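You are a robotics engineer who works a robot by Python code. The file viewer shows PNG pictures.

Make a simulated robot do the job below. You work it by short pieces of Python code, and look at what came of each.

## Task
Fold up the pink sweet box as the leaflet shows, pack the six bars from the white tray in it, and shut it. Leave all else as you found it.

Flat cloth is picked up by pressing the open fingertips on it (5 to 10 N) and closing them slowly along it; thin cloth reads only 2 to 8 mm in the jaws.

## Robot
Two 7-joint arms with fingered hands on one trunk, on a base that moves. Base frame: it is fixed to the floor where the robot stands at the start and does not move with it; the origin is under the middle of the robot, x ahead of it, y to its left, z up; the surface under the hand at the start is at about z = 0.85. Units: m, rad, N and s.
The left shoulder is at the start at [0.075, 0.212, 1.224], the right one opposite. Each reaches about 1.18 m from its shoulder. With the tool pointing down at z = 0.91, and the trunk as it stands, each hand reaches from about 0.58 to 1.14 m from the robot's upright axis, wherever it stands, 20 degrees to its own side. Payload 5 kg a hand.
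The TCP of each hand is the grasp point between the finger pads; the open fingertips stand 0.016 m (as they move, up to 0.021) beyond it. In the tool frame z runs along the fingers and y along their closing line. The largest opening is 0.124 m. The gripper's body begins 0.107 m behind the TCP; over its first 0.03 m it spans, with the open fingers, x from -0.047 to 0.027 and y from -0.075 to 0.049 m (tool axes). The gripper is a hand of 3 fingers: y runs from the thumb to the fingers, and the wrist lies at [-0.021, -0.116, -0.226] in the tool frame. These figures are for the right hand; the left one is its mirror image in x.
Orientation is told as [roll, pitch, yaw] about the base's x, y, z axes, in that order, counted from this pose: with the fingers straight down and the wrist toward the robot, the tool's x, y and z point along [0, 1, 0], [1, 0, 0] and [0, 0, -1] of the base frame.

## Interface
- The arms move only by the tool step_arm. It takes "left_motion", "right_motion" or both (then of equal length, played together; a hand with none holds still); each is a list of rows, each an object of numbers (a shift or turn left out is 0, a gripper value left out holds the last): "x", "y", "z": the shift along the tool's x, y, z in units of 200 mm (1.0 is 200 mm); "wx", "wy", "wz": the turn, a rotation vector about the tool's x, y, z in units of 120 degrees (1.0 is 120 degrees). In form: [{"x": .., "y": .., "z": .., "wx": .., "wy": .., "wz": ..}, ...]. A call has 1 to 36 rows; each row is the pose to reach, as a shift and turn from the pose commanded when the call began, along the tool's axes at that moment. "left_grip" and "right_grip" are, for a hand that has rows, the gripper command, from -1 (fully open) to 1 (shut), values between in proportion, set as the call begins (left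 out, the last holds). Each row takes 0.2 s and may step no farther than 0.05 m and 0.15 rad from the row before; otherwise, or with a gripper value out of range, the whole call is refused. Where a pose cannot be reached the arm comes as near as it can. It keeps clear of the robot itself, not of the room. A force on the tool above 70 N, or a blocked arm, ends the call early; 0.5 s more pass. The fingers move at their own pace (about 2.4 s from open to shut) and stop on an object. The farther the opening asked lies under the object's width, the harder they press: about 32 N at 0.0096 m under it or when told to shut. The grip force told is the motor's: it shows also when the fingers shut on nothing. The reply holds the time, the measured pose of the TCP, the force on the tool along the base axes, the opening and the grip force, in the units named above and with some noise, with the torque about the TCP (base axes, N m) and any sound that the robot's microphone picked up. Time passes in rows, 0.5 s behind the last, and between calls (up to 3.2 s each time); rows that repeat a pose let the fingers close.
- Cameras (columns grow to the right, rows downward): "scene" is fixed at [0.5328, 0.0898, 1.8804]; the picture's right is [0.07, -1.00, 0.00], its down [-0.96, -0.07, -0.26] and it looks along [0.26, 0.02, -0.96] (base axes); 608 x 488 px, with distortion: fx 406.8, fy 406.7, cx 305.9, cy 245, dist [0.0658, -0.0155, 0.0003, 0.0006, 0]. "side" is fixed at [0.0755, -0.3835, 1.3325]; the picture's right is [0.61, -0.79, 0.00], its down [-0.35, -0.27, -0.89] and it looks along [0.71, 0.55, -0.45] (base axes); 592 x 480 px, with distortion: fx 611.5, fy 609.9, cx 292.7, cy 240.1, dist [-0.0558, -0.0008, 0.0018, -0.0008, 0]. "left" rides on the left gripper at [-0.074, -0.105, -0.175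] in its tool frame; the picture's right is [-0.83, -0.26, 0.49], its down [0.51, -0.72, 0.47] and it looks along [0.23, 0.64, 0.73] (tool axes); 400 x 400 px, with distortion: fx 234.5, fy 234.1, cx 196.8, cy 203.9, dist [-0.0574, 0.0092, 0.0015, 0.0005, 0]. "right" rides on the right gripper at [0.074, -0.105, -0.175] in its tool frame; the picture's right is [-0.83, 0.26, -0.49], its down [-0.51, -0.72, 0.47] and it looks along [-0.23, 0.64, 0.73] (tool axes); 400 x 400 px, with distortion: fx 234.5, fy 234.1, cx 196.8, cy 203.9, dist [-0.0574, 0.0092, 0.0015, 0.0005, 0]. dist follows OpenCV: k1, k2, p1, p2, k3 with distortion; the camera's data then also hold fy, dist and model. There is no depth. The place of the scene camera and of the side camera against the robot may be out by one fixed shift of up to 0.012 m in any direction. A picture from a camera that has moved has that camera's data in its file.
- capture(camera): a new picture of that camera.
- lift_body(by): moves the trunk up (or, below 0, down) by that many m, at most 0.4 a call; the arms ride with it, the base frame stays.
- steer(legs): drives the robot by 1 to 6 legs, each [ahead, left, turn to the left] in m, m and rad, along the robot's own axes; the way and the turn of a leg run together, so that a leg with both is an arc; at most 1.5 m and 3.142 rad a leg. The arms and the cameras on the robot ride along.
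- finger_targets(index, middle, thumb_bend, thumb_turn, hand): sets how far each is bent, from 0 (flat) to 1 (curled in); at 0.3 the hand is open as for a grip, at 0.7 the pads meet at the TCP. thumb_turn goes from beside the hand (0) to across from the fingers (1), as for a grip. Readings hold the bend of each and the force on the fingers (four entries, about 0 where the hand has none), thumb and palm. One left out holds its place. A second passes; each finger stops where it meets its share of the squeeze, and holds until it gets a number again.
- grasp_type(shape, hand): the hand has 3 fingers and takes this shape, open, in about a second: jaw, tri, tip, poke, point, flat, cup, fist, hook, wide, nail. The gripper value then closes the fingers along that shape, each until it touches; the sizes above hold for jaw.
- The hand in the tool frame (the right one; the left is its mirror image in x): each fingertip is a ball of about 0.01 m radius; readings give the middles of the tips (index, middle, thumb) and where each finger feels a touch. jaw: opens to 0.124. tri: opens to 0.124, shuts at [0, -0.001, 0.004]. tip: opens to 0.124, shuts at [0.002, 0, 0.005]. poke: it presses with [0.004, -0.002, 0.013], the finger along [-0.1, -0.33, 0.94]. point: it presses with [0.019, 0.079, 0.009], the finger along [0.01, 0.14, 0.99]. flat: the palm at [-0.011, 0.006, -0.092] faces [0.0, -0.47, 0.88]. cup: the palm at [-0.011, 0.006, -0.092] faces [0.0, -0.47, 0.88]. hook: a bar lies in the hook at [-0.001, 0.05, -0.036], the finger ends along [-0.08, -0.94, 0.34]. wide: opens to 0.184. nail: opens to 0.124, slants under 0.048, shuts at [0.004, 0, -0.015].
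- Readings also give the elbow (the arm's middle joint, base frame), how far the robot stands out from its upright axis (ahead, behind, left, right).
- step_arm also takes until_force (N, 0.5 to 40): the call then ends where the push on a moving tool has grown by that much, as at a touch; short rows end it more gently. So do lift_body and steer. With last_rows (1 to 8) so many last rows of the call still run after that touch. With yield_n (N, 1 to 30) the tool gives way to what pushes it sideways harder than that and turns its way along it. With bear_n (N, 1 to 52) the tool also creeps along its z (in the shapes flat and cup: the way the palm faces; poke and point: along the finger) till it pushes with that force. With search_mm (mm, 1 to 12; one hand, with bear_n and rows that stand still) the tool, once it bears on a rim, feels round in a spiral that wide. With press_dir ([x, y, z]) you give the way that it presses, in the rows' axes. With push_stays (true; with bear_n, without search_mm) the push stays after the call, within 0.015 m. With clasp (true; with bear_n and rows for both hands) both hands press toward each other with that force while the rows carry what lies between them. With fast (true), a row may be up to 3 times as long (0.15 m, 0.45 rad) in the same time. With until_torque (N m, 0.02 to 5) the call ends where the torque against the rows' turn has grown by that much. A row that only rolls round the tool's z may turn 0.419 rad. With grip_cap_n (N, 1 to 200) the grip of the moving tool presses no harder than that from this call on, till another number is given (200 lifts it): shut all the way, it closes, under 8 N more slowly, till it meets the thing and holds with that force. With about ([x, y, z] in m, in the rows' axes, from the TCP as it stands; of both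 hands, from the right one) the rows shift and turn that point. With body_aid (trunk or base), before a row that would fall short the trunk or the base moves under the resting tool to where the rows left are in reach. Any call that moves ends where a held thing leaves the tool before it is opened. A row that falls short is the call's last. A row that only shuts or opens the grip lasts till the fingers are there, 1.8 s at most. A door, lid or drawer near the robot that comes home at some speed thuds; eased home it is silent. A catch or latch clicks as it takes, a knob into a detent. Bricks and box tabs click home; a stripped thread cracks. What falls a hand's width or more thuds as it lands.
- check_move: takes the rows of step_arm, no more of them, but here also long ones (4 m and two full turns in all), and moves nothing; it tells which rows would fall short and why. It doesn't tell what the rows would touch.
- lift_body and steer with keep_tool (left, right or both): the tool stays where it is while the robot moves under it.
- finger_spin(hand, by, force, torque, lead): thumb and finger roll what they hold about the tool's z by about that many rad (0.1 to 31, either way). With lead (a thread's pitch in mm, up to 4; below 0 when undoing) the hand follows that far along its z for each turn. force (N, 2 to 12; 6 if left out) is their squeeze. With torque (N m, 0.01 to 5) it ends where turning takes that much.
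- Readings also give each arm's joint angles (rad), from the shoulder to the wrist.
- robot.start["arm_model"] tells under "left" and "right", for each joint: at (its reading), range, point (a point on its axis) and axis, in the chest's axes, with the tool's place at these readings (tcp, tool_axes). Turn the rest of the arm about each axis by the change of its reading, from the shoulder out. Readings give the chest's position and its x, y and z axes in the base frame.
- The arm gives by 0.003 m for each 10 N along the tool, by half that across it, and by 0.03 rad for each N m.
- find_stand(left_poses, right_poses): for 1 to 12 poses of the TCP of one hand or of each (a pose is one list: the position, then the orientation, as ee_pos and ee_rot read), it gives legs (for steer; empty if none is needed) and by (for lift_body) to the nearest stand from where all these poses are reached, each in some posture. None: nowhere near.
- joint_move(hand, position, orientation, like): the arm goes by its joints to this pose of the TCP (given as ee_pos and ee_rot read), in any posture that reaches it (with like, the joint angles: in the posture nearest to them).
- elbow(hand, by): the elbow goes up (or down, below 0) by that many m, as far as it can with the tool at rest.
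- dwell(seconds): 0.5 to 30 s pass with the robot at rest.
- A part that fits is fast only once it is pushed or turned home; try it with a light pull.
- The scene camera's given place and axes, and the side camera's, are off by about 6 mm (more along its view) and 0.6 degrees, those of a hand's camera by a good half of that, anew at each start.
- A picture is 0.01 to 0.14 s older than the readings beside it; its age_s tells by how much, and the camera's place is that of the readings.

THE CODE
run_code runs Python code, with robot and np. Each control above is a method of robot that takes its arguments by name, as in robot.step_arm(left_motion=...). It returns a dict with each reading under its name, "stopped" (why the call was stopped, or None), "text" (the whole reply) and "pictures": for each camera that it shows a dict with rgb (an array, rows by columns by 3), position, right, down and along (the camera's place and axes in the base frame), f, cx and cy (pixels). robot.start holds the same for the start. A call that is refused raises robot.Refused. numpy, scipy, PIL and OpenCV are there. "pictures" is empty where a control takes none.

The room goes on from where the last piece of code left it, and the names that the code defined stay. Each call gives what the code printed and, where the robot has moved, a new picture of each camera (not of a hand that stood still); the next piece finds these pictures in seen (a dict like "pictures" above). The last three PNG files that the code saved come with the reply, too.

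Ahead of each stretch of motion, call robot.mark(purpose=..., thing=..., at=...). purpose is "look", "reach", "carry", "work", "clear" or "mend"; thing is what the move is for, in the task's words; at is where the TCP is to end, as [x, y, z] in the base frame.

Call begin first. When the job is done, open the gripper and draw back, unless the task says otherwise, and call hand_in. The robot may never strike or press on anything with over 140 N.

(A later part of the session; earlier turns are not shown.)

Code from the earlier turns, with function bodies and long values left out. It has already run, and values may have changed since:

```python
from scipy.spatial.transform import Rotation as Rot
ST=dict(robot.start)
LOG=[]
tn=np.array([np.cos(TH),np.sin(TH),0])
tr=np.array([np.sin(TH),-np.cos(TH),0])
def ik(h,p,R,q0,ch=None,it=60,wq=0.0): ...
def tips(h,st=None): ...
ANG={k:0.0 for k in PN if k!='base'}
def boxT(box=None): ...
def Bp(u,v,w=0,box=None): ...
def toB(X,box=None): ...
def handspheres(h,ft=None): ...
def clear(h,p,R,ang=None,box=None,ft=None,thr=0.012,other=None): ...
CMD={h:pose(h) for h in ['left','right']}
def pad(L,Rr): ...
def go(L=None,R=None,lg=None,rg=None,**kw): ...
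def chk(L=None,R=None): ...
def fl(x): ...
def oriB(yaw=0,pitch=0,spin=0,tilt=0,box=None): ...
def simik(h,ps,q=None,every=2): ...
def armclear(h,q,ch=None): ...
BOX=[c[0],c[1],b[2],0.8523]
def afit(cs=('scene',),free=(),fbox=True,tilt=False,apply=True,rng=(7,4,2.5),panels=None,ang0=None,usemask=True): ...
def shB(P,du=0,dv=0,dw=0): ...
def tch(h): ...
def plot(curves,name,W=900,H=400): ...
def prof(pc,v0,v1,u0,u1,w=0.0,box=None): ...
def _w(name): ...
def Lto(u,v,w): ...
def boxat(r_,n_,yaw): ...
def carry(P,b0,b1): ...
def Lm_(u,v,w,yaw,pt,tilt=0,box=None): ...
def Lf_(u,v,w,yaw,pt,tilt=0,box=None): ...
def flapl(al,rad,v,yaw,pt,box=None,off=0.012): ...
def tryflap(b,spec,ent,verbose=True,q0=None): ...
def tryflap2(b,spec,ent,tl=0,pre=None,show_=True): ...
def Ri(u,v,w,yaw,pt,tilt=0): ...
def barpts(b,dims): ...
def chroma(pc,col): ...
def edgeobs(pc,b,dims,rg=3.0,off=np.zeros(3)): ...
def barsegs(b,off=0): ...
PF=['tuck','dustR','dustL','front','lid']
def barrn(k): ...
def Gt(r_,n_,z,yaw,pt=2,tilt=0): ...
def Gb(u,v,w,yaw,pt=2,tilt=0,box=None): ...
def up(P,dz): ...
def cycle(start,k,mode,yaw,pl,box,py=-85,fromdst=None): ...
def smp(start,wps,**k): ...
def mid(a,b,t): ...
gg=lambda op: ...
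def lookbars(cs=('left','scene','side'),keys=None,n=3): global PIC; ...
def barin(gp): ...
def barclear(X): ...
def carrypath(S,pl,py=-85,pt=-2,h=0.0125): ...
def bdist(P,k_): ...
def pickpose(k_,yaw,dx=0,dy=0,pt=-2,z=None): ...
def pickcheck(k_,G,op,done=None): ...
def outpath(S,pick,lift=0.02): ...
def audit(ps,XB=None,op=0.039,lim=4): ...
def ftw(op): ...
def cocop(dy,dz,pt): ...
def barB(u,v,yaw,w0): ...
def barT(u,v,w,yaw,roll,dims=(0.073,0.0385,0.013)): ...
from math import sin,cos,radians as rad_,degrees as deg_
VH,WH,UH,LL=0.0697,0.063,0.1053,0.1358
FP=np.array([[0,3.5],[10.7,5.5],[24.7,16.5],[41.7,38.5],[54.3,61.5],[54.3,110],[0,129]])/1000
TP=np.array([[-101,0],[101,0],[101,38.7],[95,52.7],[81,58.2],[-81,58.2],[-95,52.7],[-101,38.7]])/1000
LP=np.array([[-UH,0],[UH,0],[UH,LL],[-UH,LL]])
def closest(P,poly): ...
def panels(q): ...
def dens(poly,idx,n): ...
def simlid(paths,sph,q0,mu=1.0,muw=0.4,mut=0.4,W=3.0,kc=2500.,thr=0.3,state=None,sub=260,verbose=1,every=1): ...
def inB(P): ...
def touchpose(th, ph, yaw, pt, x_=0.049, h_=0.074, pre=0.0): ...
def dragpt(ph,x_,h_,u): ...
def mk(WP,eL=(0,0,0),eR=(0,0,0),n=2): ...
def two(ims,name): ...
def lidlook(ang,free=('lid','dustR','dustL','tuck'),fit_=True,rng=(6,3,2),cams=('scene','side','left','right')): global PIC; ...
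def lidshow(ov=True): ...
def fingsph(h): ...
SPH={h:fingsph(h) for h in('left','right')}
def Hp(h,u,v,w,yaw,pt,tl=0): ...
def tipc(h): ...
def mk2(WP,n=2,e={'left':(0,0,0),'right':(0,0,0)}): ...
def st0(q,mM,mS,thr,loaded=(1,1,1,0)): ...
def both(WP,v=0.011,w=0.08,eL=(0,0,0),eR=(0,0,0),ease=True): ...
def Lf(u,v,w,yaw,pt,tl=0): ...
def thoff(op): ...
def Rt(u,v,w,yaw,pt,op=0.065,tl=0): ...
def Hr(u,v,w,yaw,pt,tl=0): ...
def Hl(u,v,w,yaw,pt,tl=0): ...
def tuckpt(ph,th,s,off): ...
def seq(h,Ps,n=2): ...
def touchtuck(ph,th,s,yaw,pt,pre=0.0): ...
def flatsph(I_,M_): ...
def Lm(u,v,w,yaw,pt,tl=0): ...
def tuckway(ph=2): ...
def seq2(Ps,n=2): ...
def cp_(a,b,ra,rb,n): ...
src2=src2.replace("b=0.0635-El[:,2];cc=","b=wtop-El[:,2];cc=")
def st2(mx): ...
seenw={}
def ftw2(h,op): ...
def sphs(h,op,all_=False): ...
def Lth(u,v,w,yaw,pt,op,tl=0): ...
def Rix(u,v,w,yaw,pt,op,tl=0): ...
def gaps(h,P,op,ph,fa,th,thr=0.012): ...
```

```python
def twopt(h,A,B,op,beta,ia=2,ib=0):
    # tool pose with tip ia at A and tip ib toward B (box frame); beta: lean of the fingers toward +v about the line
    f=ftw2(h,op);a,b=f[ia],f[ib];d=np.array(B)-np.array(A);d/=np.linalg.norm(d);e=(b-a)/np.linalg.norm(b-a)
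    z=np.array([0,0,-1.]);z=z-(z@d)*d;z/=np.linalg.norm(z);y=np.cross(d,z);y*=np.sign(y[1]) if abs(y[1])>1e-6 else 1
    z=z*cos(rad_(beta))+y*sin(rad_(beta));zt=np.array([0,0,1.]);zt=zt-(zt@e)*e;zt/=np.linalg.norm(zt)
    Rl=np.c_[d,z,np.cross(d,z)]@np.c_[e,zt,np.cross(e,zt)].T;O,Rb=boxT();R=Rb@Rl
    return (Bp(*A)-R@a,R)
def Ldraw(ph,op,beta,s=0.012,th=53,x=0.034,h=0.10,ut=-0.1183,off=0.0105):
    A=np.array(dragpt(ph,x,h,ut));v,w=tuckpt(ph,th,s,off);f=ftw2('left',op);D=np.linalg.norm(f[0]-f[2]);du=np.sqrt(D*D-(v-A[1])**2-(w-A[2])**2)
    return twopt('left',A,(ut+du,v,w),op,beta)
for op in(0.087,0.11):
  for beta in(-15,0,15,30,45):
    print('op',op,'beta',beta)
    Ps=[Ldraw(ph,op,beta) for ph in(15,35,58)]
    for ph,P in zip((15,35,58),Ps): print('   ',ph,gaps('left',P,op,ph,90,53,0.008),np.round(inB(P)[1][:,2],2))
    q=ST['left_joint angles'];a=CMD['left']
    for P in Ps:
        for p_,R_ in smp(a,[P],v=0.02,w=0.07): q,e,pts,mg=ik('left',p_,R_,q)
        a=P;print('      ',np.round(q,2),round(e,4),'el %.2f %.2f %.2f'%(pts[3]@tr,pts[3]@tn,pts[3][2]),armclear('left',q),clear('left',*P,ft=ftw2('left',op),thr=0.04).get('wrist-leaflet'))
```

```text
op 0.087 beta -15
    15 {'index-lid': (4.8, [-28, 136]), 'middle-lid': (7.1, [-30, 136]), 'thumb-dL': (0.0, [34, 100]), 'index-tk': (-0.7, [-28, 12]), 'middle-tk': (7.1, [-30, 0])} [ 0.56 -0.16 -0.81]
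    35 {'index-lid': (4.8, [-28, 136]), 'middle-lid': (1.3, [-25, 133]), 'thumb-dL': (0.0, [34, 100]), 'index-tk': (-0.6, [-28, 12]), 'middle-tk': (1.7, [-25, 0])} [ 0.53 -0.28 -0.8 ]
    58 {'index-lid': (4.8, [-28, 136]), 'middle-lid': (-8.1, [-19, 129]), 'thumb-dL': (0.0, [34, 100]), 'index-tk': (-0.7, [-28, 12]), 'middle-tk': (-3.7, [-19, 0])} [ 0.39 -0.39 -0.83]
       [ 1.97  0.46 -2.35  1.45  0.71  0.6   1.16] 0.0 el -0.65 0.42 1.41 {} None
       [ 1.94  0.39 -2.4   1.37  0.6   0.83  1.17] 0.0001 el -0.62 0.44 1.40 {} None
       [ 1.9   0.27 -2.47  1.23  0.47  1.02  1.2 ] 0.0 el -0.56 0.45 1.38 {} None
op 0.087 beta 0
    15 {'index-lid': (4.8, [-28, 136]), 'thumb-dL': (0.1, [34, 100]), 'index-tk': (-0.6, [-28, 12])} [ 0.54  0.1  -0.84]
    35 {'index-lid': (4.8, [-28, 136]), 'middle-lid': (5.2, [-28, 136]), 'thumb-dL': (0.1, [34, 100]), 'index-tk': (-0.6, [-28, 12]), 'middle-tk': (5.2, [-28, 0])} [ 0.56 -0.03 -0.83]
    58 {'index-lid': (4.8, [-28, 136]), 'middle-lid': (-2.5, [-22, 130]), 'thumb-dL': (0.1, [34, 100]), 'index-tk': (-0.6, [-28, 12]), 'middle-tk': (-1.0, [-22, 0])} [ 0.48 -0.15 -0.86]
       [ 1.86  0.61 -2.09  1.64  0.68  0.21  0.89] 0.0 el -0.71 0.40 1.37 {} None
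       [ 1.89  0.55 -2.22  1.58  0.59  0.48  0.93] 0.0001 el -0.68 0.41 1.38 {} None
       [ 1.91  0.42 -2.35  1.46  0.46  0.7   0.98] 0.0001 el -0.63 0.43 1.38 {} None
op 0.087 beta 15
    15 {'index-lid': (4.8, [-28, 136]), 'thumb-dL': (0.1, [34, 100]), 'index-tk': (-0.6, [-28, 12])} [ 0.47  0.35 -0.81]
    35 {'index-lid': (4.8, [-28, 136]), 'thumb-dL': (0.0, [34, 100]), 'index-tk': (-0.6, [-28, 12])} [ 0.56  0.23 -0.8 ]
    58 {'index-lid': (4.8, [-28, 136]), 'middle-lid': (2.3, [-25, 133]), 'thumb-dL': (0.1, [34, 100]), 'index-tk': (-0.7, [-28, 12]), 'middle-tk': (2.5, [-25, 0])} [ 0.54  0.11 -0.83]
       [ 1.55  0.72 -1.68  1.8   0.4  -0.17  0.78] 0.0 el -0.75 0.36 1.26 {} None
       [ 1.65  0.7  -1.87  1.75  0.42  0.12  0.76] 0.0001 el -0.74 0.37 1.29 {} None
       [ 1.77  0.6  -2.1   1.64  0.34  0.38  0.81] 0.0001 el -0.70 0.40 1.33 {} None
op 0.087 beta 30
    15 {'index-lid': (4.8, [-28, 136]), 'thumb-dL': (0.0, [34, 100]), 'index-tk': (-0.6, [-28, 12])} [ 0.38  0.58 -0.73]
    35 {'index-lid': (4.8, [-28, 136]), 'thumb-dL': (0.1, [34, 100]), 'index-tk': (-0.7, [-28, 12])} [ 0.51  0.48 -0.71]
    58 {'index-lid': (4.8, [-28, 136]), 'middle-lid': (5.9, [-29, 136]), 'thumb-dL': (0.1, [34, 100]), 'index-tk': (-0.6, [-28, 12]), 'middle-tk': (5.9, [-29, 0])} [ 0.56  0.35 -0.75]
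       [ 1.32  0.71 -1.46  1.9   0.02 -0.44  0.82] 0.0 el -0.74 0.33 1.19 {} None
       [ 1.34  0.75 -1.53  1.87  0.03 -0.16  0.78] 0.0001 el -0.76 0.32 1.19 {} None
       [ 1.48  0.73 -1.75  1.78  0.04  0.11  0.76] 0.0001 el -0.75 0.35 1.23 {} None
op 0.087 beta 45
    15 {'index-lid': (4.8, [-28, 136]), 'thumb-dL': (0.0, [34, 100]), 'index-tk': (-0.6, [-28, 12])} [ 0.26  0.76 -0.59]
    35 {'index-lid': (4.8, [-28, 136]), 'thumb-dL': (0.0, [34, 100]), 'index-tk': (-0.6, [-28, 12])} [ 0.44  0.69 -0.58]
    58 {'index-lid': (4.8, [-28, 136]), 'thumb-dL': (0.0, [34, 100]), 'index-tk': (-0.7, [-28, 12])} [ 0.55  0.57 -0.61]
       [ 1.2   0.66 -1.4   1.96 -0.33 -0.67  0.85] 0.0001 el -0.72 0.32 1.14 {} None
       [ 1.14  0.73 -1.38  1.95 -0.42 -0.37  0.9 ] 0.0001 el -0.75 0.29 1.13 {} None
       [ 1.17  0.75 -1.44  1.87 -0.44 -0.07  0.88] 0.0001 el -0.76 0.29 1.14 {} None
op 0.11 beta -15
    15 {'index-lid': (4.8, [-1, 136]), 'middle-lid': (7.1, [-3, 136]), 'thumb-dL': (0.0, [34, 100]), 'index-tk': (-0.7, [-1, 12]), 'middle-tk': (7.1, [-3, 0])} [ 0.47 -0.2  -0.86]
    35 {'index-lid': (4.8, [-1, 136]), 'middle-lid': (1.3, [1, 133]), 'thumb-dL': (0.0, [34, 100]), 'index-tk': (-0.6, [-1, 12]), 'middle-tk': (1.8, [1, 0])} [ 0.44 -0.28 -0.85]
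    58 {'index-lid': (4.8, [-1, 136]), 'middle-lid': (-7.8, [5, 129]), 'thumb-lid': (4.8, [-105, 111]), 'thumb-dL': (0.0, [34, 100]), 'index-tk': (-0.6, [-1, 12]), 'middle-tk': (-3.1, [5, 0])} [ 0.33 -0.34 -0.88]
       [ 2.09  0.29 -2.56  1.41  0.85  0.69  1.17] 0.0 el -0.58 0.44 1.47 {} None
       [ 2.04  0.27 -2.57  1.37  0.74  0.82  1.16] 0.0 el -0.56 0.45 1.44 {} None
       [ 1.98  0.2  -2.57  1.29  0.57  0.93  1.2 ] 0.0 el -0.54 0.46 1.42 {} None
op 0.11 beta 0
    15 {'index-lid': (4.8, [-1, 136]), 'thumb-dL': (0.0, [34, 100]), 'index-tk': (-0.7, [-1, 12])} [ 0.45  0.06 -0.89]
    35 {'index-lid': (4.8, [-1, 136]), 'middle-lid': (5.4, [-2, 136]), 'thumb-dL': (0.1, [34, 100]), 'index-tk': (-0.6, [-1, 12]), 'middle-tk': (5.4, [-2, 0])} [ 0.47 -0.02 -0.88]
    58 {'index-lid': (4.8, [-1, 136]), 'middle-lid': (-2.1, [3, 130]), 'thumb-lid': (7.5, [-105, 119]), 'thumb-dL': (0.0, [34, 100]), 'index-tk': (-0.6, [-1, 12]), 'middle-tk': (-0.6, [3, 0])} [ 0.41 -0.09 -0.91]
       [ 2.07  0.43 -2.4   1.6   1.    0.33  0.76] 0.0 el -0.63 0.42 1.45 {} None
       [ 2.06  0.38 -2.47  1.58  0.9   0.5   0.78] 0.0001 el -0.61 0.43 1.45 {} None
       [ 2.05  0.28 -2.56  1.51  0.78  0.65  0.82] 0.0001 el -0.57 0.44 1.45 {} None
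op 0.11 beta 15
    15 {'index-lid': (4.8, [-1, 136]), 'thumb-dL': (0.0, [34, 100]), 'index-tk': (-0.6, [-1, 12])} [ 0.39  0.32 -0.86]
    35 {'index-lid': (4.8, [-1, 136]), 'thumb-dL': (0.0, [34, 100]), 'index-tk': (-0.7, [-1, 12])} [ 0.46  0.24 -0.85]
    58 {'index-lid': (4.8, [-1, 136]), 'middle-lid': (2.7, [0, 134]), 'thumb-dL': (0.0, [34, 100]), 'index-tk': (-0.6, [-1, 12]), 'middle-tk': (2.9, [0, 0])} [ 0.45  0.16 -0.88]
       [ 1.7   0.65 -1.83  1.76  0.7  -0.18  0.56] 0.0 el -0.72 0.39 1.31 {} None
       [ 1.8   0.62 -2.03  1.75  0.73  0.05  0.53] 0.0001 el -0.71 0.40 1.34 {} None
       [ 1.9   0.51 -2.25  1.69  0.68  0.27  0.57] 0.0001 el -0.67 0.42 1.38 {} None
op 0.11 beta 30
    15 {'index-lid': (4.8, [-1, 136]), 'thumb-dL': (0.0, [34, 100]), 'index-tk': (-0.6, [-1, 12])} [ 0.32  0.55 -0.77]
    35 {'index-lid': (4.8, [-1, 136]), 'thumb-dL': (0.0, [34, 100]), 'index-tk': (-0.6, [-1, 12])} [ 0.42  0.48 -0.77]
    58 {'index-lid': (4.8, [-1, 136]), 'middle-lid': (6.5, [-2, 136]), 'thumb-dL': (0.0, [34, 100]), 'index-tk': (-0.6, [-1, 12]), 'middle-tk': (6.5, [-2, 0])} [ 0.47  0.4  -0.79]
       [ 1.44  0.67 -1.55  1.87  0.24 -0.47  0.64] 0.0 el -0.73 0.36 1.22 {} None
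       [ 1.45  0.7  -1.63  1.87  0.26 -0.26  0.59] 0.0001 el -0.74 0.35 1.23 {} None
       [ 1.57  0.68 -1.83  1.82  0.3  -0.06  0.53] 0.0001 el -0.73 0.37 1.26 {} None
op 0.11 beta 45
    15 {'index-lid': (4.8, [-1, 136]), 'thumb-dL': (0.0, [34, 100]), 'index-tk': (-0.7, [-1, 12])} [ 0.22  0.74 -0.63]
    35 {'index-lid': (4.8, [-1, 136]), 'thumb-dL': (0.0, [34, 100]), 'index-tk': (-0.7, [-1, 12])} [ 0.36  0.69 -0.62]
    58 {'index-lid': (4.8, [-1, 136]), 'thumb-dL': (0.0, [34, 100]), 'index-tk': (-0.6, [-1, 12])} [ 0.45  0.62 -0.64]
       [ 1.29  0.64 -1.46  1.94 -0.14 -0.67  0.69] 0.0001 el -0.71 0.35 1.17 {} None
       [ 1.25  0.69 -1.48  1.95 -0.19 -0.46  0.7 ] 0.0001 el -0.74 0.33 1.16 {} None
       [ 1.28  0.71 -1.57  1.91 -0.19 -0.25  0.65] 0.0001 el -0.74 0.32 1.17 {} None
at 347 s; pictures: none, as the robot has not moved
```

```python
def cornerpt(ph,al,off=0.0105,back=0.0):
    v,w=tuckpt(ph,0,-back,0);return v+off*cos(rad_(al)),w+off*sin(rad_(al))
OPL=0.087
def Ld(ph,al,beta,op=OPL,x=0.034,h=0.10,ut=-0.117,off=0.0105,back=0.0):
    A=np.array(dragpt(ph,x,h,ut));v,w=cornerpt(ph,al,off,back);f=ftw2('left',op);D=np.linalg.norm(f[0]-f[2]);du=np.sqrt(D*D-(v-A[1])**2-(w-A[2])**2)
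    return twopt('left',A,(ut+du,v,w),op,beta)
def tipsB(h,P,op): p,R=inB(P);return p+ftw2(h,op)@R.T
for ph,al,b in[(15,68,25),(25,70,25),(40,70,25),(58,62,25)]:
    P=Ld(ph,al,b);print(ph,np.round(tipsB('left',P,OPL)*1000).tolist(),np.round(inB(P)[1][:,1:].T,2).tolist(),gaps('left',P,OPL,ph,92,53,0.008))
print('now',np.round(inB(CMD['left'])[0],3),np.round(inB(CMD['left'])[1][:,1:].T,2).tolist(),np.round(inB(CMD['right'])[0],3))
print('right tip cmd',tipc('right'),'meas',toB(tips('right'))[0])
for th,s in[(57,0.053),(57,0.05),(70,0.047),(85,0.048),(98,0.051)]: print(th,s,touchtuck(26,th,s,33,46))
R_=inB(CMD['right'])[1]
from scipy.optimize import least_squares
def ypt(P,h='right'):
    s=1 if h=='right' else -1
    r=least_squares(lambda a:Rot.from_matrix(oriB(s*a[0],a[1],0,s*a[2]).T@P[1]).as_rotvec(),[20,30,0]);return np.round(r.x,1)
print(ypt(CMD['right']),ypt(CMD['left'],'left'),ypt(Ld(15,68,25),'left'),ypt(Ld(58,62,25),'left'))
```

```text
15 [[-26.0, 38.0, 204.0], [-39.0, 58.0, 212.0], [-117.0, 11.0, 151.0]] [[0.79, 0.31, 0.53], [0.31, 0.54, -0.78]] {'index-lid': (-0.7, [-26, 136]), 'thumb-dL': (-0.1, [34, 100]), 'index-tk': (-0.7, [-26, 0])}
25 [[-26.0, 16.0, 196.0], [-38.0, 36.0, 204.0], [-117.0, -3.0, 139.0]] [[0.79, 0.24, 0.56], [0.39, 0.51, -0.76]] {'index-lid': (-0.7, [-26, 136]), 'thumb-dL': (-0.1, [34, 100]), 'index-tk': (-0.7, [-26, 0])}
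40 [[-26.0, -14.0, 177.0], [-35.0, 8.0, 185.0], [-117.0, -21.0, 118.0]] [[0.8, 0.12, 0.58], [0.47, 0.46, -0.75]] {'index-lid': (-0.6, [-26, 136]), 'thumb-dL': (-0.1, [34, 100]), 'index-tk': (-0.6, [-26, 0])}
58 [[-25.0, -41.0, 144.0], [-30.0, -18.0, 152.0], [-117.0, -33.0, 87.0]] [[0.83, -0.0, 0.56], [0.52, 0.38, -0.76]] {'index-lid': (-0.6, [-25, 136]), 'thumb-dL': (-0.1, [34, 100]), 'index-tk': (-0.6, [-25, 0])}
now [-0.025 -0.098  0.064] [[0.28, 0.76, 0.58], [0.2, 0.54, -0.81]] [ 0.049 -0.077  0.111]
right tip cmd [-0.0018 -0.0428  0.1927] meas [-0.0027 -0.0425  0.1947]
57 0.053 ((np.float64(0.0), np.float64(-0.0412), np.float64(0.2018)), 0)
57 0.05 ((np.float64(0.0), np.float64(-0.0382), np.float64(0.2015)), 0)
70 0.047 ((np.float64(0.0), np.float64(-0.0378), np.float64(0.1919)), 18)
85 0.048 ((np.float64(0.0), np.float64(-0.0401), np.float64(0.182)), 18)
98 0.051 ((np.float64(0.0), np.float64(-0.0421), np.float64(0.1714)), 18)
[ 32.6  46.  -11. ] [20.4 35.5  0. ] [ 56.2  34.1 -19.1] [ 76.9  36.5 -18.4]
at 347 s; pictures: none, as the robot has not moved
```

```python
src3=src2.replace('def simlid2(','def simlid3(').replace('every=1):','every=1,phmax=None):').replace("Q[3]+=0.02*sin(q[3])","Q[3]+=0.02*sin(q[3])-(0 if phmax is None else 12*max(0,q[3]-rad_(phmax)))")
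exec(src3)
def toBs(ps): return [inB(P) for P in ps]
RW=[Hr(0,-0.0385,0.1895,32,45,-10),Hr(0,-0.0375,0.179,31,43,-8),Hr(0,-0.040,0.1675,30,41,-6)]
for mu,mut in[(0.3,0.4),(0.5,0.33),(0.2,0.33)]:
    Ps=[up(P,0.0045) for P in [Hr(0,-0.043,0.203,32.6,46,-11),CMD['right']]+RW]
    print(mu,mut);simlid3({'right':seq2(Ps,2)},{'right':SPH['right']},[0,0,0,rad_(24),rad_(46),rad_(46),rad_(50)],mu=mu,mut=mut,W=2.7,state=st2([50,88,88,57]),phmax=25,every=2)
for P in RW: print(np.round(toB(P[0]+P[1]@[0,-0.103,-0.0186]),3),clear('right',*P,thr=0.015))
```

```text
0.3 0.4
1 box 0.0 0.3 0.0 lid 27 dL 46 dR 46 tk 49 {'r': ([0.0, 0.1, -3.1], ('tk', 0, [0.0, 56.0]))}
3 box -0.2 0.4 -0.0 lid 27 dL 46 dR 46 tk 57 {'r': ([-0.8, 0.6, -4.9], ('tk', 0, [-2.0, 52.0]))}
5 box 0.1 0.5 0.0 lid 27 dL 46 dR 46 tk 61 {'r': ([0.6, 1.2, -5.2], ('tk', 0, [-0.0, 47.0]))}
7 box 0.1 0.4 0.0 lid 27 dL 46 dR 46 tk 76 {'r': ([0.5, 0.9, -4.0], ('tk', 0, [-0.0, 46.0]))}
9 box 0.0 0.4 0.0 lid 26 dL 46 dR 46 tk 92 {'r': ([0.0, 0.8, -4.2], ('tk', 18, [21.0, 38.0]))}
0.5 0.33
1 box 0.0 1.2 0.0 lid 26 dL 46 dR 46 tk 50 {'r': ([0.0, 0.7, -3.3], ('tk', 0, [0.0, 58.0]))}
3 box -0.3 1.4 -0.1 lid 27 dL 46 dR 46 tk 59 {'r': ([-1.4, 1.4, -4.8], ('tk', 0, [-1.0, 54.0]))}
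5 box 0.2 1.6 0.1 lid 26 dL 46 dR 46 tk 63 {'r': ([0.8, 2.2, -4.8], ('tk', 0, [-0.0, 50.0]))}
7 box 0.2 1.8 0.1 lid 26 dL 46 dR 46 tk 76 {'r': ([0.6, 1.6, -3.6], ('tk', 0, [-0.0, 49.0]))}
9 box 0.1 1.5 0.1 lid 27 dL 46 dR 46 tk 90 {'r': ([0.2, 0.1, -4.5], ('tk', 18, [21.0, 37.0]))}
0.2 0.33
1 box 0.0 0.3 0.0 lid 27 dL 46 dR 46 tk 49 {'r': ([0.0, -0.2, -3.0], ('tk', 0, [0.0, 56.0]))}
3 box -0.1 0.4 -0.0 lid 27 dL 46 dR 46 tk 57 {'r': ([-0.5, 0.2, -4.9], ('tk', 0, [-2.0, 52.0]))}
5 box 0.1 0.5 0.0 lid 27 dL 46 dR 46 tk 60 {'r': ([0.4, 0.7, -5.3], ('tk', 0, [-0.0, 47.0]))}
7 box 0.1 0.4 0.0 lid 27 dL 46 dR 46 tk 75 {'r': ([0.3, 0.4, -4.2], ('tk', 0, [-0.0, 45.0]))}
9 box 0.0 0.6 0.0 lid 26 dL 46 dR 46 tk 92 {'r': ([0.0, 1.2, -3.9], ('tk', 18, [21.0, 38.0]))}
[ 0.104 -0.142  0.049] {'index-tuck': -10.8, 'middle-tuck': -4.4}
[ 0.1   -0.15   0.043] {'index-tuck': -7.5, 'middle-tuck': -10.4}
[ 0.096 -0.161  0.035] {'index-tuck': 1.6, 'middle-tuck': -11.6}
at 347 s; pictures: none, as the robot has not moved
```

```python
WAIT=shB(Ld(15,68,25),-0.066,0.004,0.022)
L0=CMD['left']
W1=(Bp(-0.068,-0.152,0.082),mid(L0,WAIT,0.12));W2=(Bp(-0.160,-0.105,0.160),mid(L0,WAIT,0.62))
Lp=smp(L0,[W1,W2,WAIT],v=0.024,w=0.10)
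RW=[Hr(0,-0.0385,0.1895,29,45,-8),Hr(0,-0.0380,0.179,23,43,-4),Hr(0,-0.0405,0.1665,17,40,0)]
Rp=[CMD['right']]*4+smp(CMD['right'],RW,v=0.003,w=0.04)
Lp,Rp=pad(Lp,Rp);print(len(Lp),len(Rp))
f0=np.array(ST['left_fingertips']);f1=ftw2('left',OPL)
def mrg(*ds):
    o={}
    for d in ds:
        for k,v in d.items(): o[k]=min(o.get(k,99),v)
    return o
for i,(P,Q) in enumerate(zip(Lp,Rp)):
    ts=np.linspace(min(1,max(0,(i-3)/14)),min(1,(i+1)/4),3)
    print(i,np.round(toB(P[0]),3),mrg(*[clear('left',*P,ft=f0*(1-t)+f1*t,thr=0.02,other=Q) for t in ts]),{k:v for k,v in clear('right',*Q,thr=0.02).items() if 'tuck' not in k or k[:3] not in('ind','mid')})
simik('left',Lp,every=5);simik('right',Rp,every=5);chk(Lp,Rp)
Ps=[up(P,0.0045) for P in [Hr(0,-0.043,0.203,32.6,46,-11),CMD['right']]+RW]
_=simlid3({'right':seq2(Ps,2)},{'right':SPH['right']},[0,0,0,rad_(24),rad_(46),rad_(46),rad_(50)],mu=0.3,mut=0.35,W=2.7,state=st2([50,88,88,57]),phmax=25,every=2)
```

```text
20 20
0 [-0.032 -0.111  0.066] {'thumb-table': 13.2, 'index-tuck': 15.1, 'middle-tuck': 12.7, 'index-HAND': -3.8, 'middle-HAND': -1.4} {}
1 [-0.046 -0.135  0.071] {'middle-tuck': 11.7, 'index-HAND': 3.8, 'middle-HAND': -2.7} {}
2 [-0.06  -0.15   0.078] {'middle-tuck': 9.6, 'index-HAND': 9.9, 'middle-HAND': 5.2} {}
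3 [-0.076 -0.151  0.086] {'middle-tuck': 7.5, 'index-HAND': 13.0, 'middle-HAND': 13.0} {}
4 [-0.096 -0.147  0.099] {'middle-tuck': 8.3} {}
5 [-0.118 -0.14   0.115] {'middle-tuck': 11.0} {}
6 [-0.139 -0.129  0.132] {'middle-tuck': 19.6} {}
7 [-0.154 -0.118  0.148] {} {}
8 [-0.16  -0.105  0.16 ] {} {}
9 [-0.16  -0.091  0.169] {} {}
10 [-0.159 -0.073  0.178] {'index-tuck': 14.4} {}
11 [-0.158 -0.052  0.186] {'index-tuck': 13.5} {}
12 [-0.155 -0.028  0.193] {'index-tuck': 19.6} {}
13 [-0.15  -0.001  0.199] {} {}
14 [-0.144  0.02   0.203] {} {}
15 [-0.141  0.03   0.204] {} {}
16 [-0.141  0.03   0.204] {} {}
17 [-0.141  0.03   0.204] {} {}
18 [-0.141  0.03   0.204] {} {}
19 [-0.141  0.03   0.204] {} {}
0 [ 0.78  0.4  -1.26  2.   -0.5  -1.23  1.24] 0.0001 el -0.61 0.24 0.98 {}
5 [ 0.84  0.67 -1.28  2.25 -0.37 -1.11  1.12] 0.0 el -0.73 0.23 1.04 {}
10 [ 1.09  0.86 -1.3   2.22 -0.04 -0.77  0.93] 0.0 el -0.80 0.25 1.15 {}
15 [ 1.36  0.82 -1.43  1.96  0.25 -0.49  0.71] 0.0 el -0.78 0.31 1.21 {}
19 [ 1.36  0.82 -1.43  1.96  0.25 -0.49  0.71] 0.0 el -0.78 0.31 1.21 {}
0 [ 0.21  0.6  -0.1   1.95  1.46 -0.54 -1.01] 0.0 el 0.23 0.02 0.96 {}
5 [ 0.2   0.59 -0.1   1.97  1.36 -0.52 -0.89] 0.0 el 0.23 0.01 0.96 {}
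10 [ 0.16  0.5  -0.06  2.03  1.09 -0.55 -0.64] 0.0 el 0.19 -0.00 0.93 {}
15 [ 0.12  0.39 -0.02  2.07  0.9  -0.63 -0.49] 0.0 el 0.15 -0.02 0.91 {}
19 [ 0.11  0.33  0.    2.1   0.8  -0.67 -0.42] 0.0 el 0.12 -0.03 0.90 {}
every row is in reach
left fingertips at the last pose, as now bent (base frame): [[0.731, 0.041, 1.139], [0.763, 0.046, 1.15], [0.682, 0.222, 1.018]]
right fingertips at the last pose, as now bent (base frame): [[0.654, -0.005, 1.019], [0.662, -0.029, 1.019], [0.507, -0.059, 0.888]]
1 box 0.0 0.5 0.0 lid 27 dL 46 dR 46 tk 49 {'r': ([0.0, 0.1, -3.1], ('tk', 0, [0.0, 57.0]))}
3 box -0.2 0.6 -0.0 lid 27 dL 46 dR 46 tk 57 {'r': ([-0.8, 0.6, -4.9], ('tk', 0, [-2.0, 52.0]))}
5 box 0.1 0.7 0.0 lid 27 dL 46 dR 46 tk 61 {'r': ([0.6, 1.2, -5.2], ('tk', 0, [-0.0, 48.0]))}
7 box 0.1 0.7 0.0 lid 27 dL 46 dR 46 tk 74 {'r': ([0.7, 1.0, -5.2], ('tk', 18, [23.0, 37.0]))}
9 box 0.0 0.6 0.0 lid 26 dL 46 dR 46 tk 93 {'r': ([0.0, 0.8, -3.5], ('tk', 18, [24.0, 45.0]))}
at 347 s; pictures: scene, side
```

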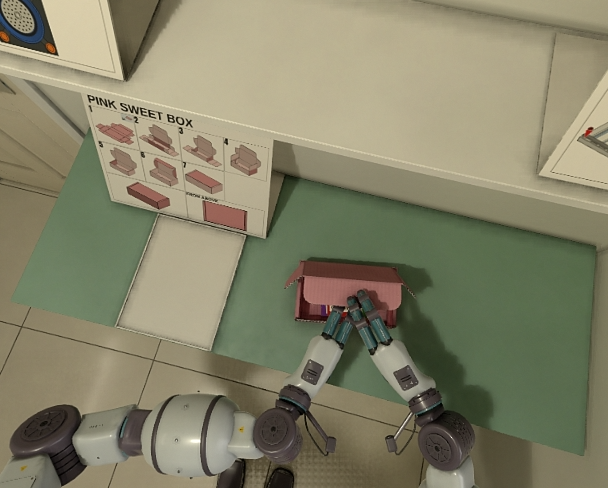

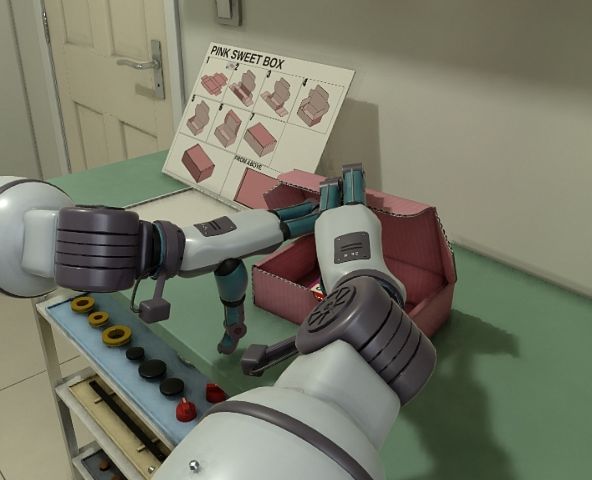

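```python
robot.mark(purpose='work',thing='tuck of the pink sweet box lid',at=fl(Rp[-1][0]))
r=go(Lp[:19],Rp[:18]+[Rp[-1]],lg=gg(OPL))
print(tch('right'))
lidlook({'tuck':95,'lid':26},rng=(8,5,3,2))
print({k:round(float(ANG[k]),1) for k in('lid','tuck','dustL','dustR')},BOX)
```

```text
t 351.8 stopped: None
  * right_touch: [-, [-0.021, 0.1068, -0.0091], -]
  * left joints allow a turn about the tool's z of: [5.061, -2.793]
  * right joints allow a turn about the tool's z of: [0.349, -4.887]
  left tipsB [[-93, 43, 226], [-106, 61, 233], [-184, 14, 173]] F [-0.1, -0.4, -0.6] ff [0.0, 0.0, 0.0, 0.1, 0.0, 0.1] op 0.0865 err [-0.6  0.5  0.2] elbow rnz -0.78 0.31 1.21
  right tipsB [[-2, -42, 173], [22, -33, 175], [53, -185, 38]] F [-0.1, -0.3, 8.0] ff [0.1, 7.3, 0.1, 0.0, 0.1, 0.0] op 0.1832 err [0.2 0.9 4.7] elbow rnz 0.12 -0.03 0.90
[None, [24.0, -22.5, 169.6], None]
box r -0.1032 n 0.6854 yaw 9.1 [0.8523] {'lid': 27.6, 'dustR': 41.1, 'dustL': 40.3, 'tuck': 103.7} n 372 med res 0.61 {'sc.tuck': 6, 'sc.dustR': 15, 'sc.dustL': 8, 'sc.lid': 33, 'si.tuck': 22, 'si.dustR': 19, 'si.dustL': 9, 'si.lid': 27, 'le.tuck': 45, 'le.dustR': 4, 'le.dustL': 14, 'le.lid': 46, 'ri.tuck': 12, 'ri.dustL': 21, 'ri.lid': 14}
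{'lid': 27.6, 'tuck': 103.7, 'dustL': 40.3, 'dustR': 41.1} [np.float64(0.6931306838271555), np.float64(-0.007711804715431259), np.float64(-0.0023282649631802504), 0.8523]
at 352 s; pictures: scene, right, left, side, a.png, b.png, c.png
```

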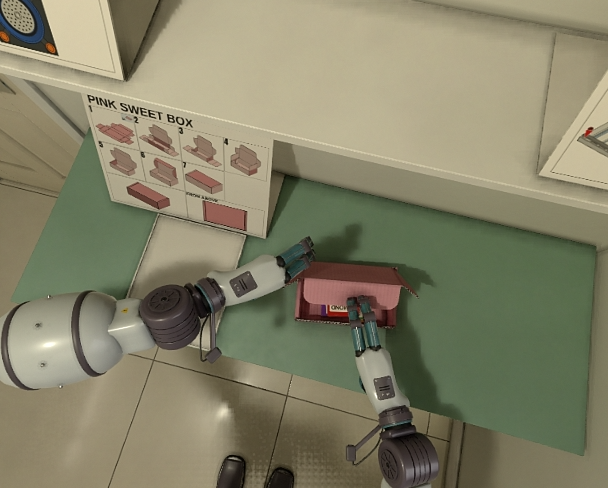

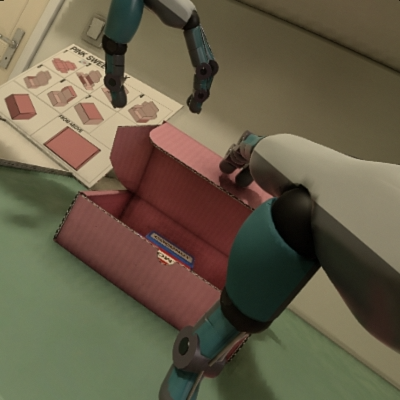

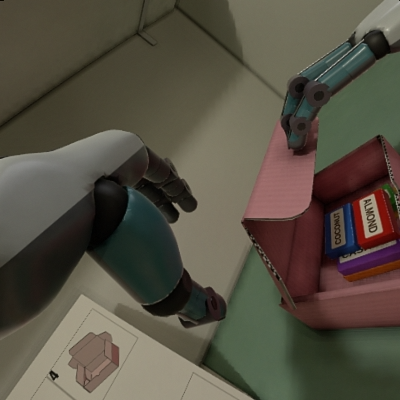

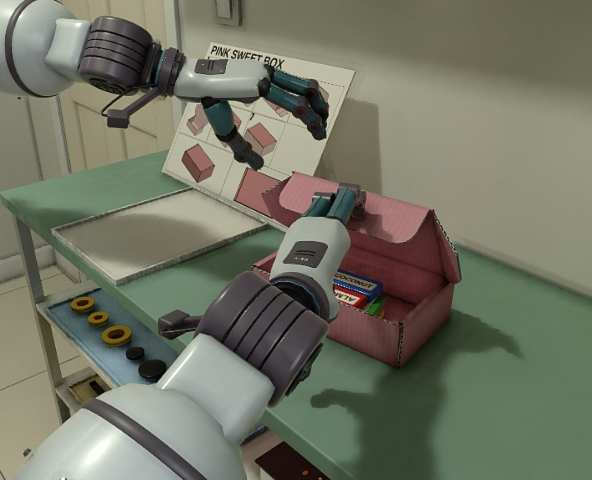

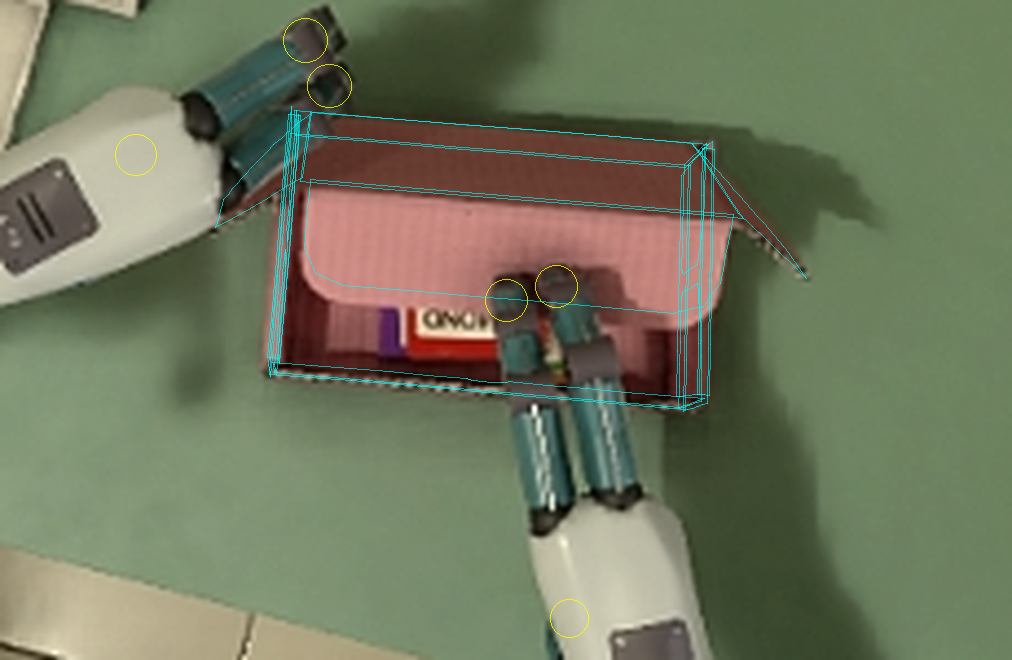

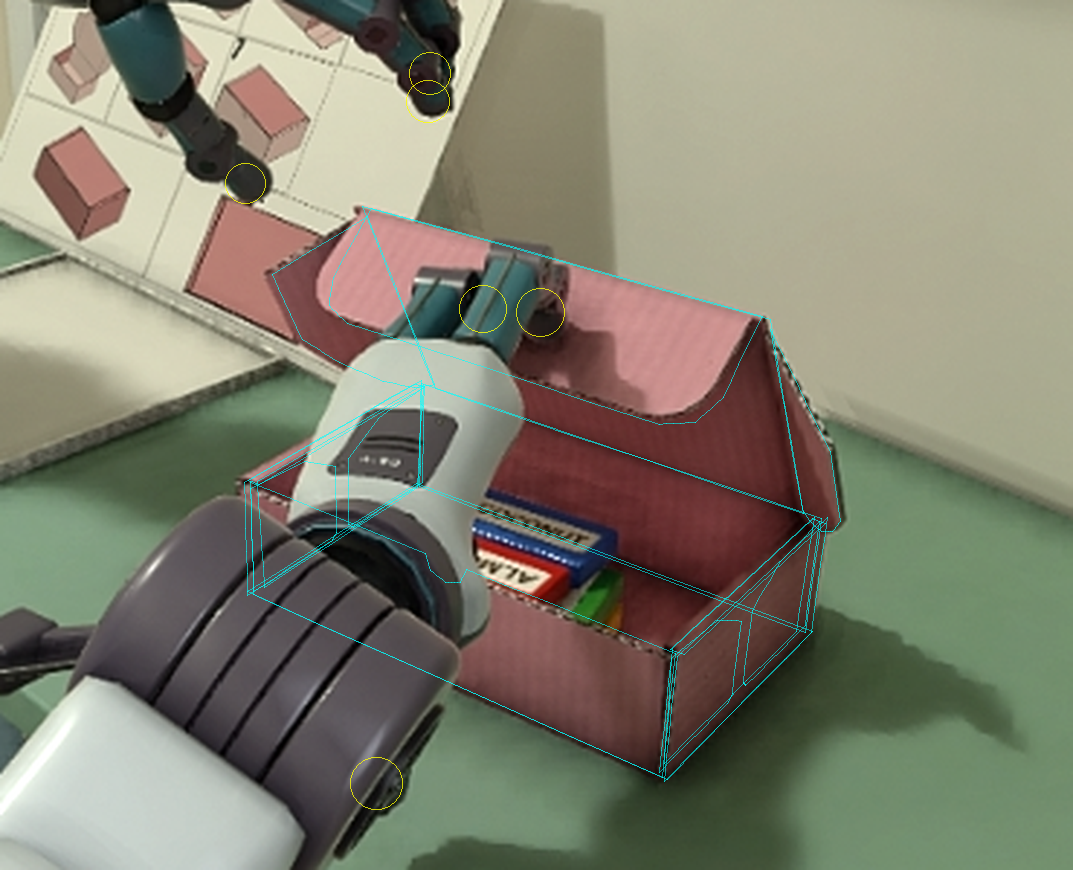

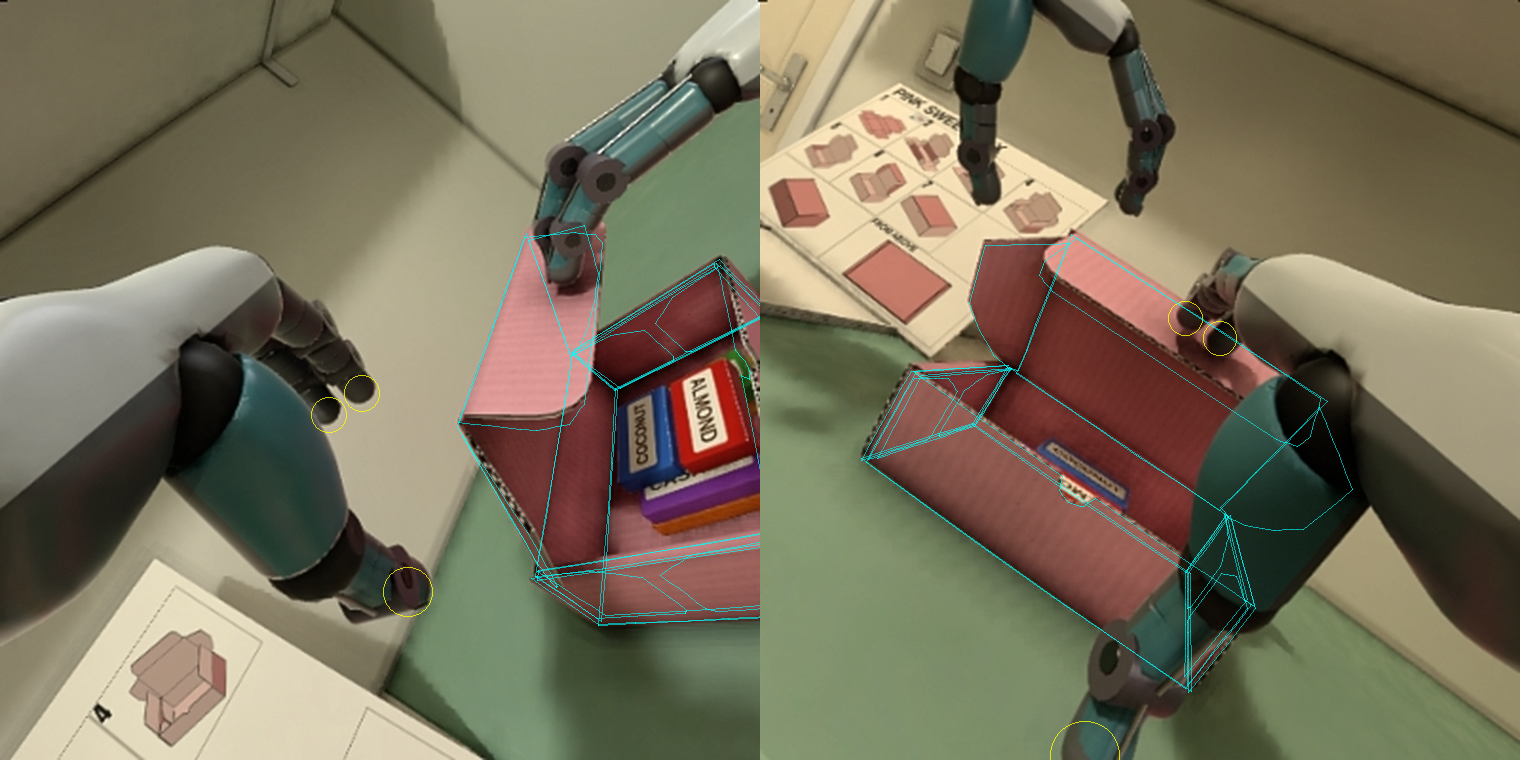

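```python
ANG.update(tuck=90,lid=27.5,dustL=41,dustR=41);BOX[:]=boxat(-0.105,0.6855,9.0)
afit(('scene','side','left','right'),free=('lid','dustR','dustL','tuck'),rng=(3,2,1.5),panels=PF,usemask=False);lidshow()
print({k:round(float(ANG[k]),1) for k in('lid','tuck','dustL','dustR')},BOX)
print(ST['right_force'],ST['right_wrist_torque'])
```

```text
box r -0.1032 n 0.6856 yaw 9.1 [0.8523] {'lid': 27.6, 'dustR': 41.2, 'dustL': 40.0, 'tuck': 103.5} n 360 med res 0.60 {'sc.tuck': 6, 'sc.dustR': 15, 'sc.dustL': 7, 'sc.lid': 31, 'si.tuck': 22, 'si.dustR': 19, 'si.dustL': 9, 'si.lid': 27, 'le.tuck': 45, 'le.dustR': 4, 'le.dustL': 15, 'le.lid': 45, 'ri.tuck': 2, 'ri.dustL': 21, 'ri.lid': 14}
{'lid': 27.6, 'tuck': 103.5, 'dustL': 40.0, 'dustR': 41.2} [np.float64(0.6933299038379027), np.float64(-0.007739958706704453), np.float64(-0.0020271667650694617), 0.8523]
[-0.1, -0.3, 8.0] [-0.1, -0.68, 0.07]
at 352 s; pictures: a.png, b.png, c.png
```

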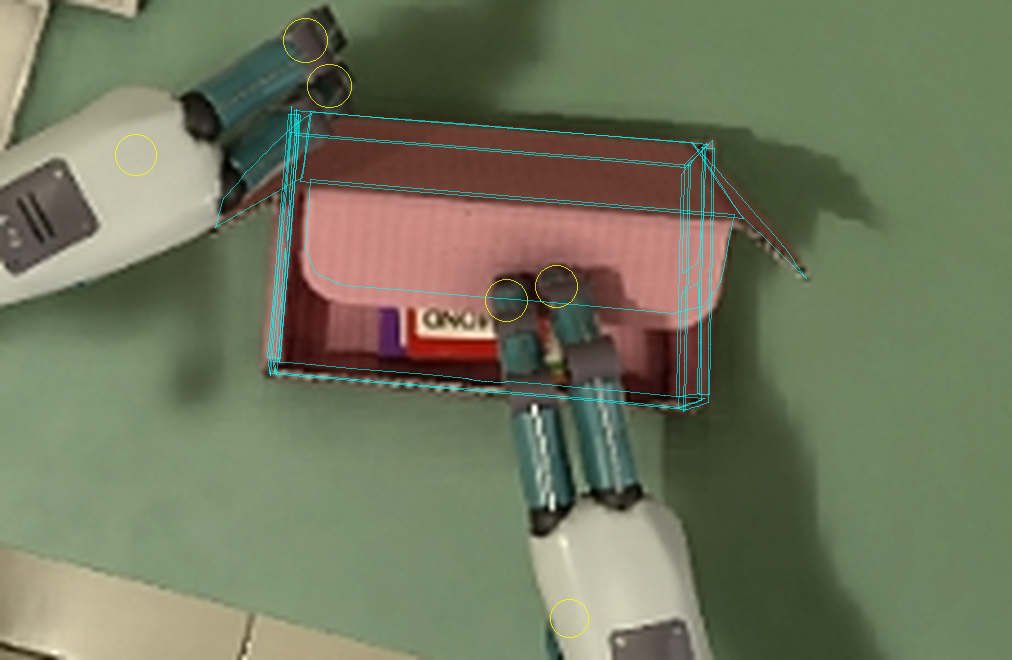

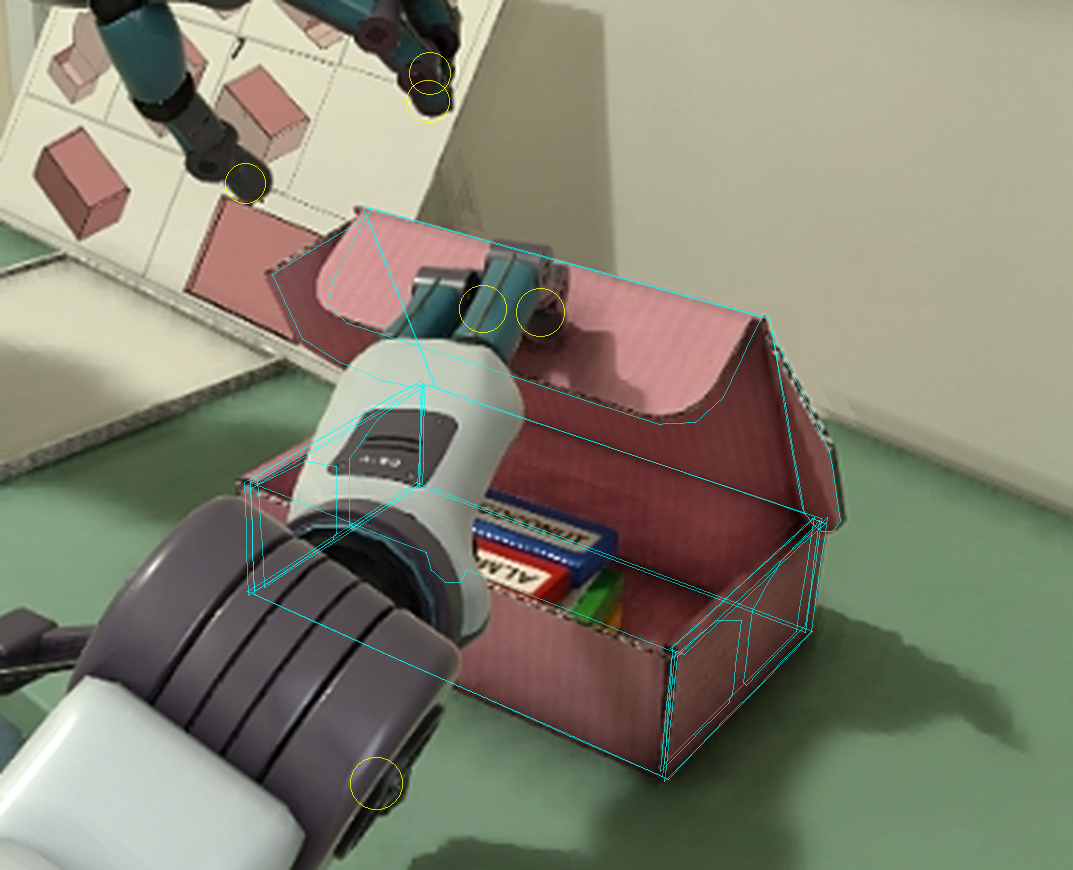

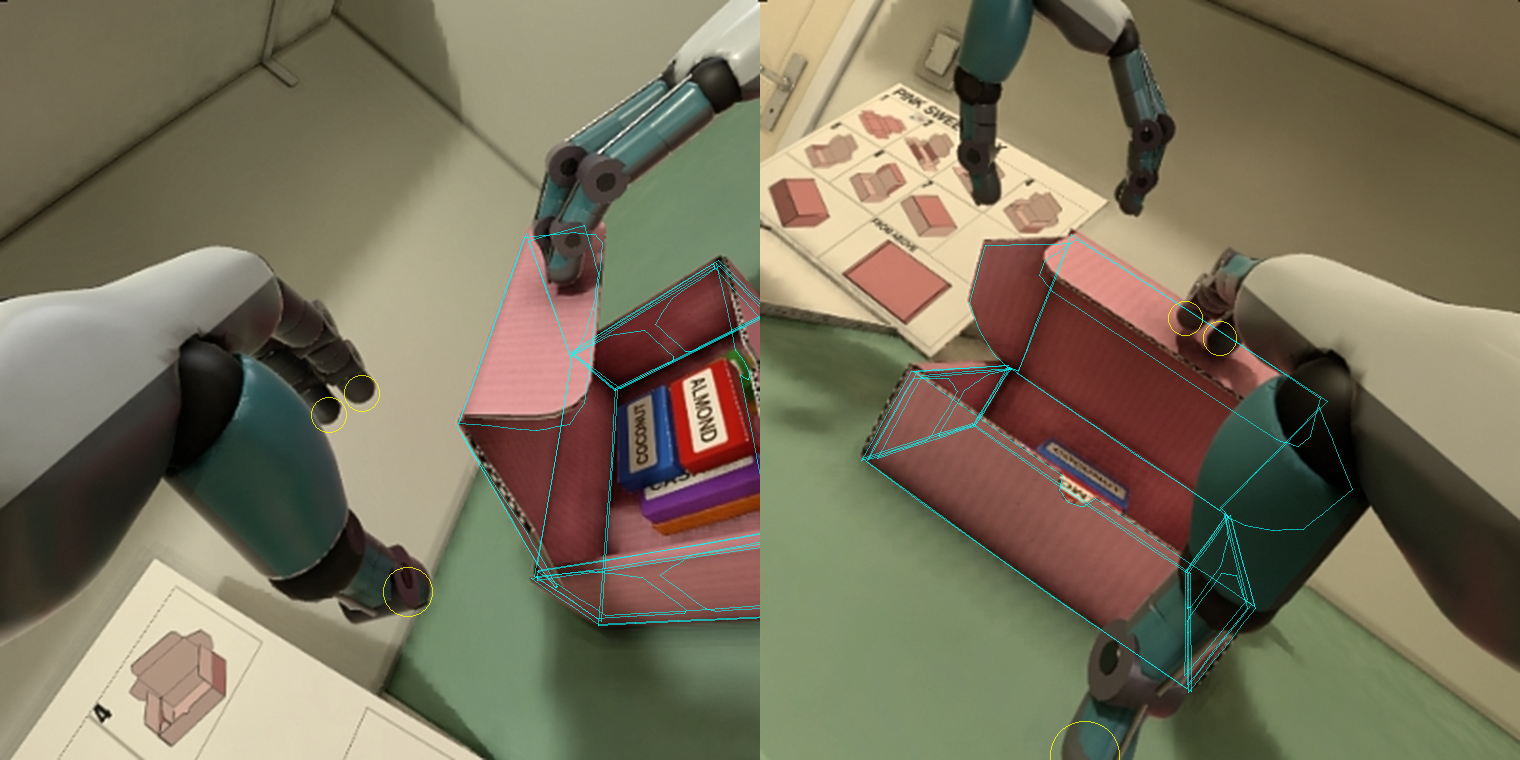

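```python
ANG.update(tuck=88,lid=27.5,dustL=41,dustR=41);BOX[:]=boxat(-0.105,0.6855,9.0);lidshow()
```

```text
at 352 s; pictures: a.png, b.png, c.png
```

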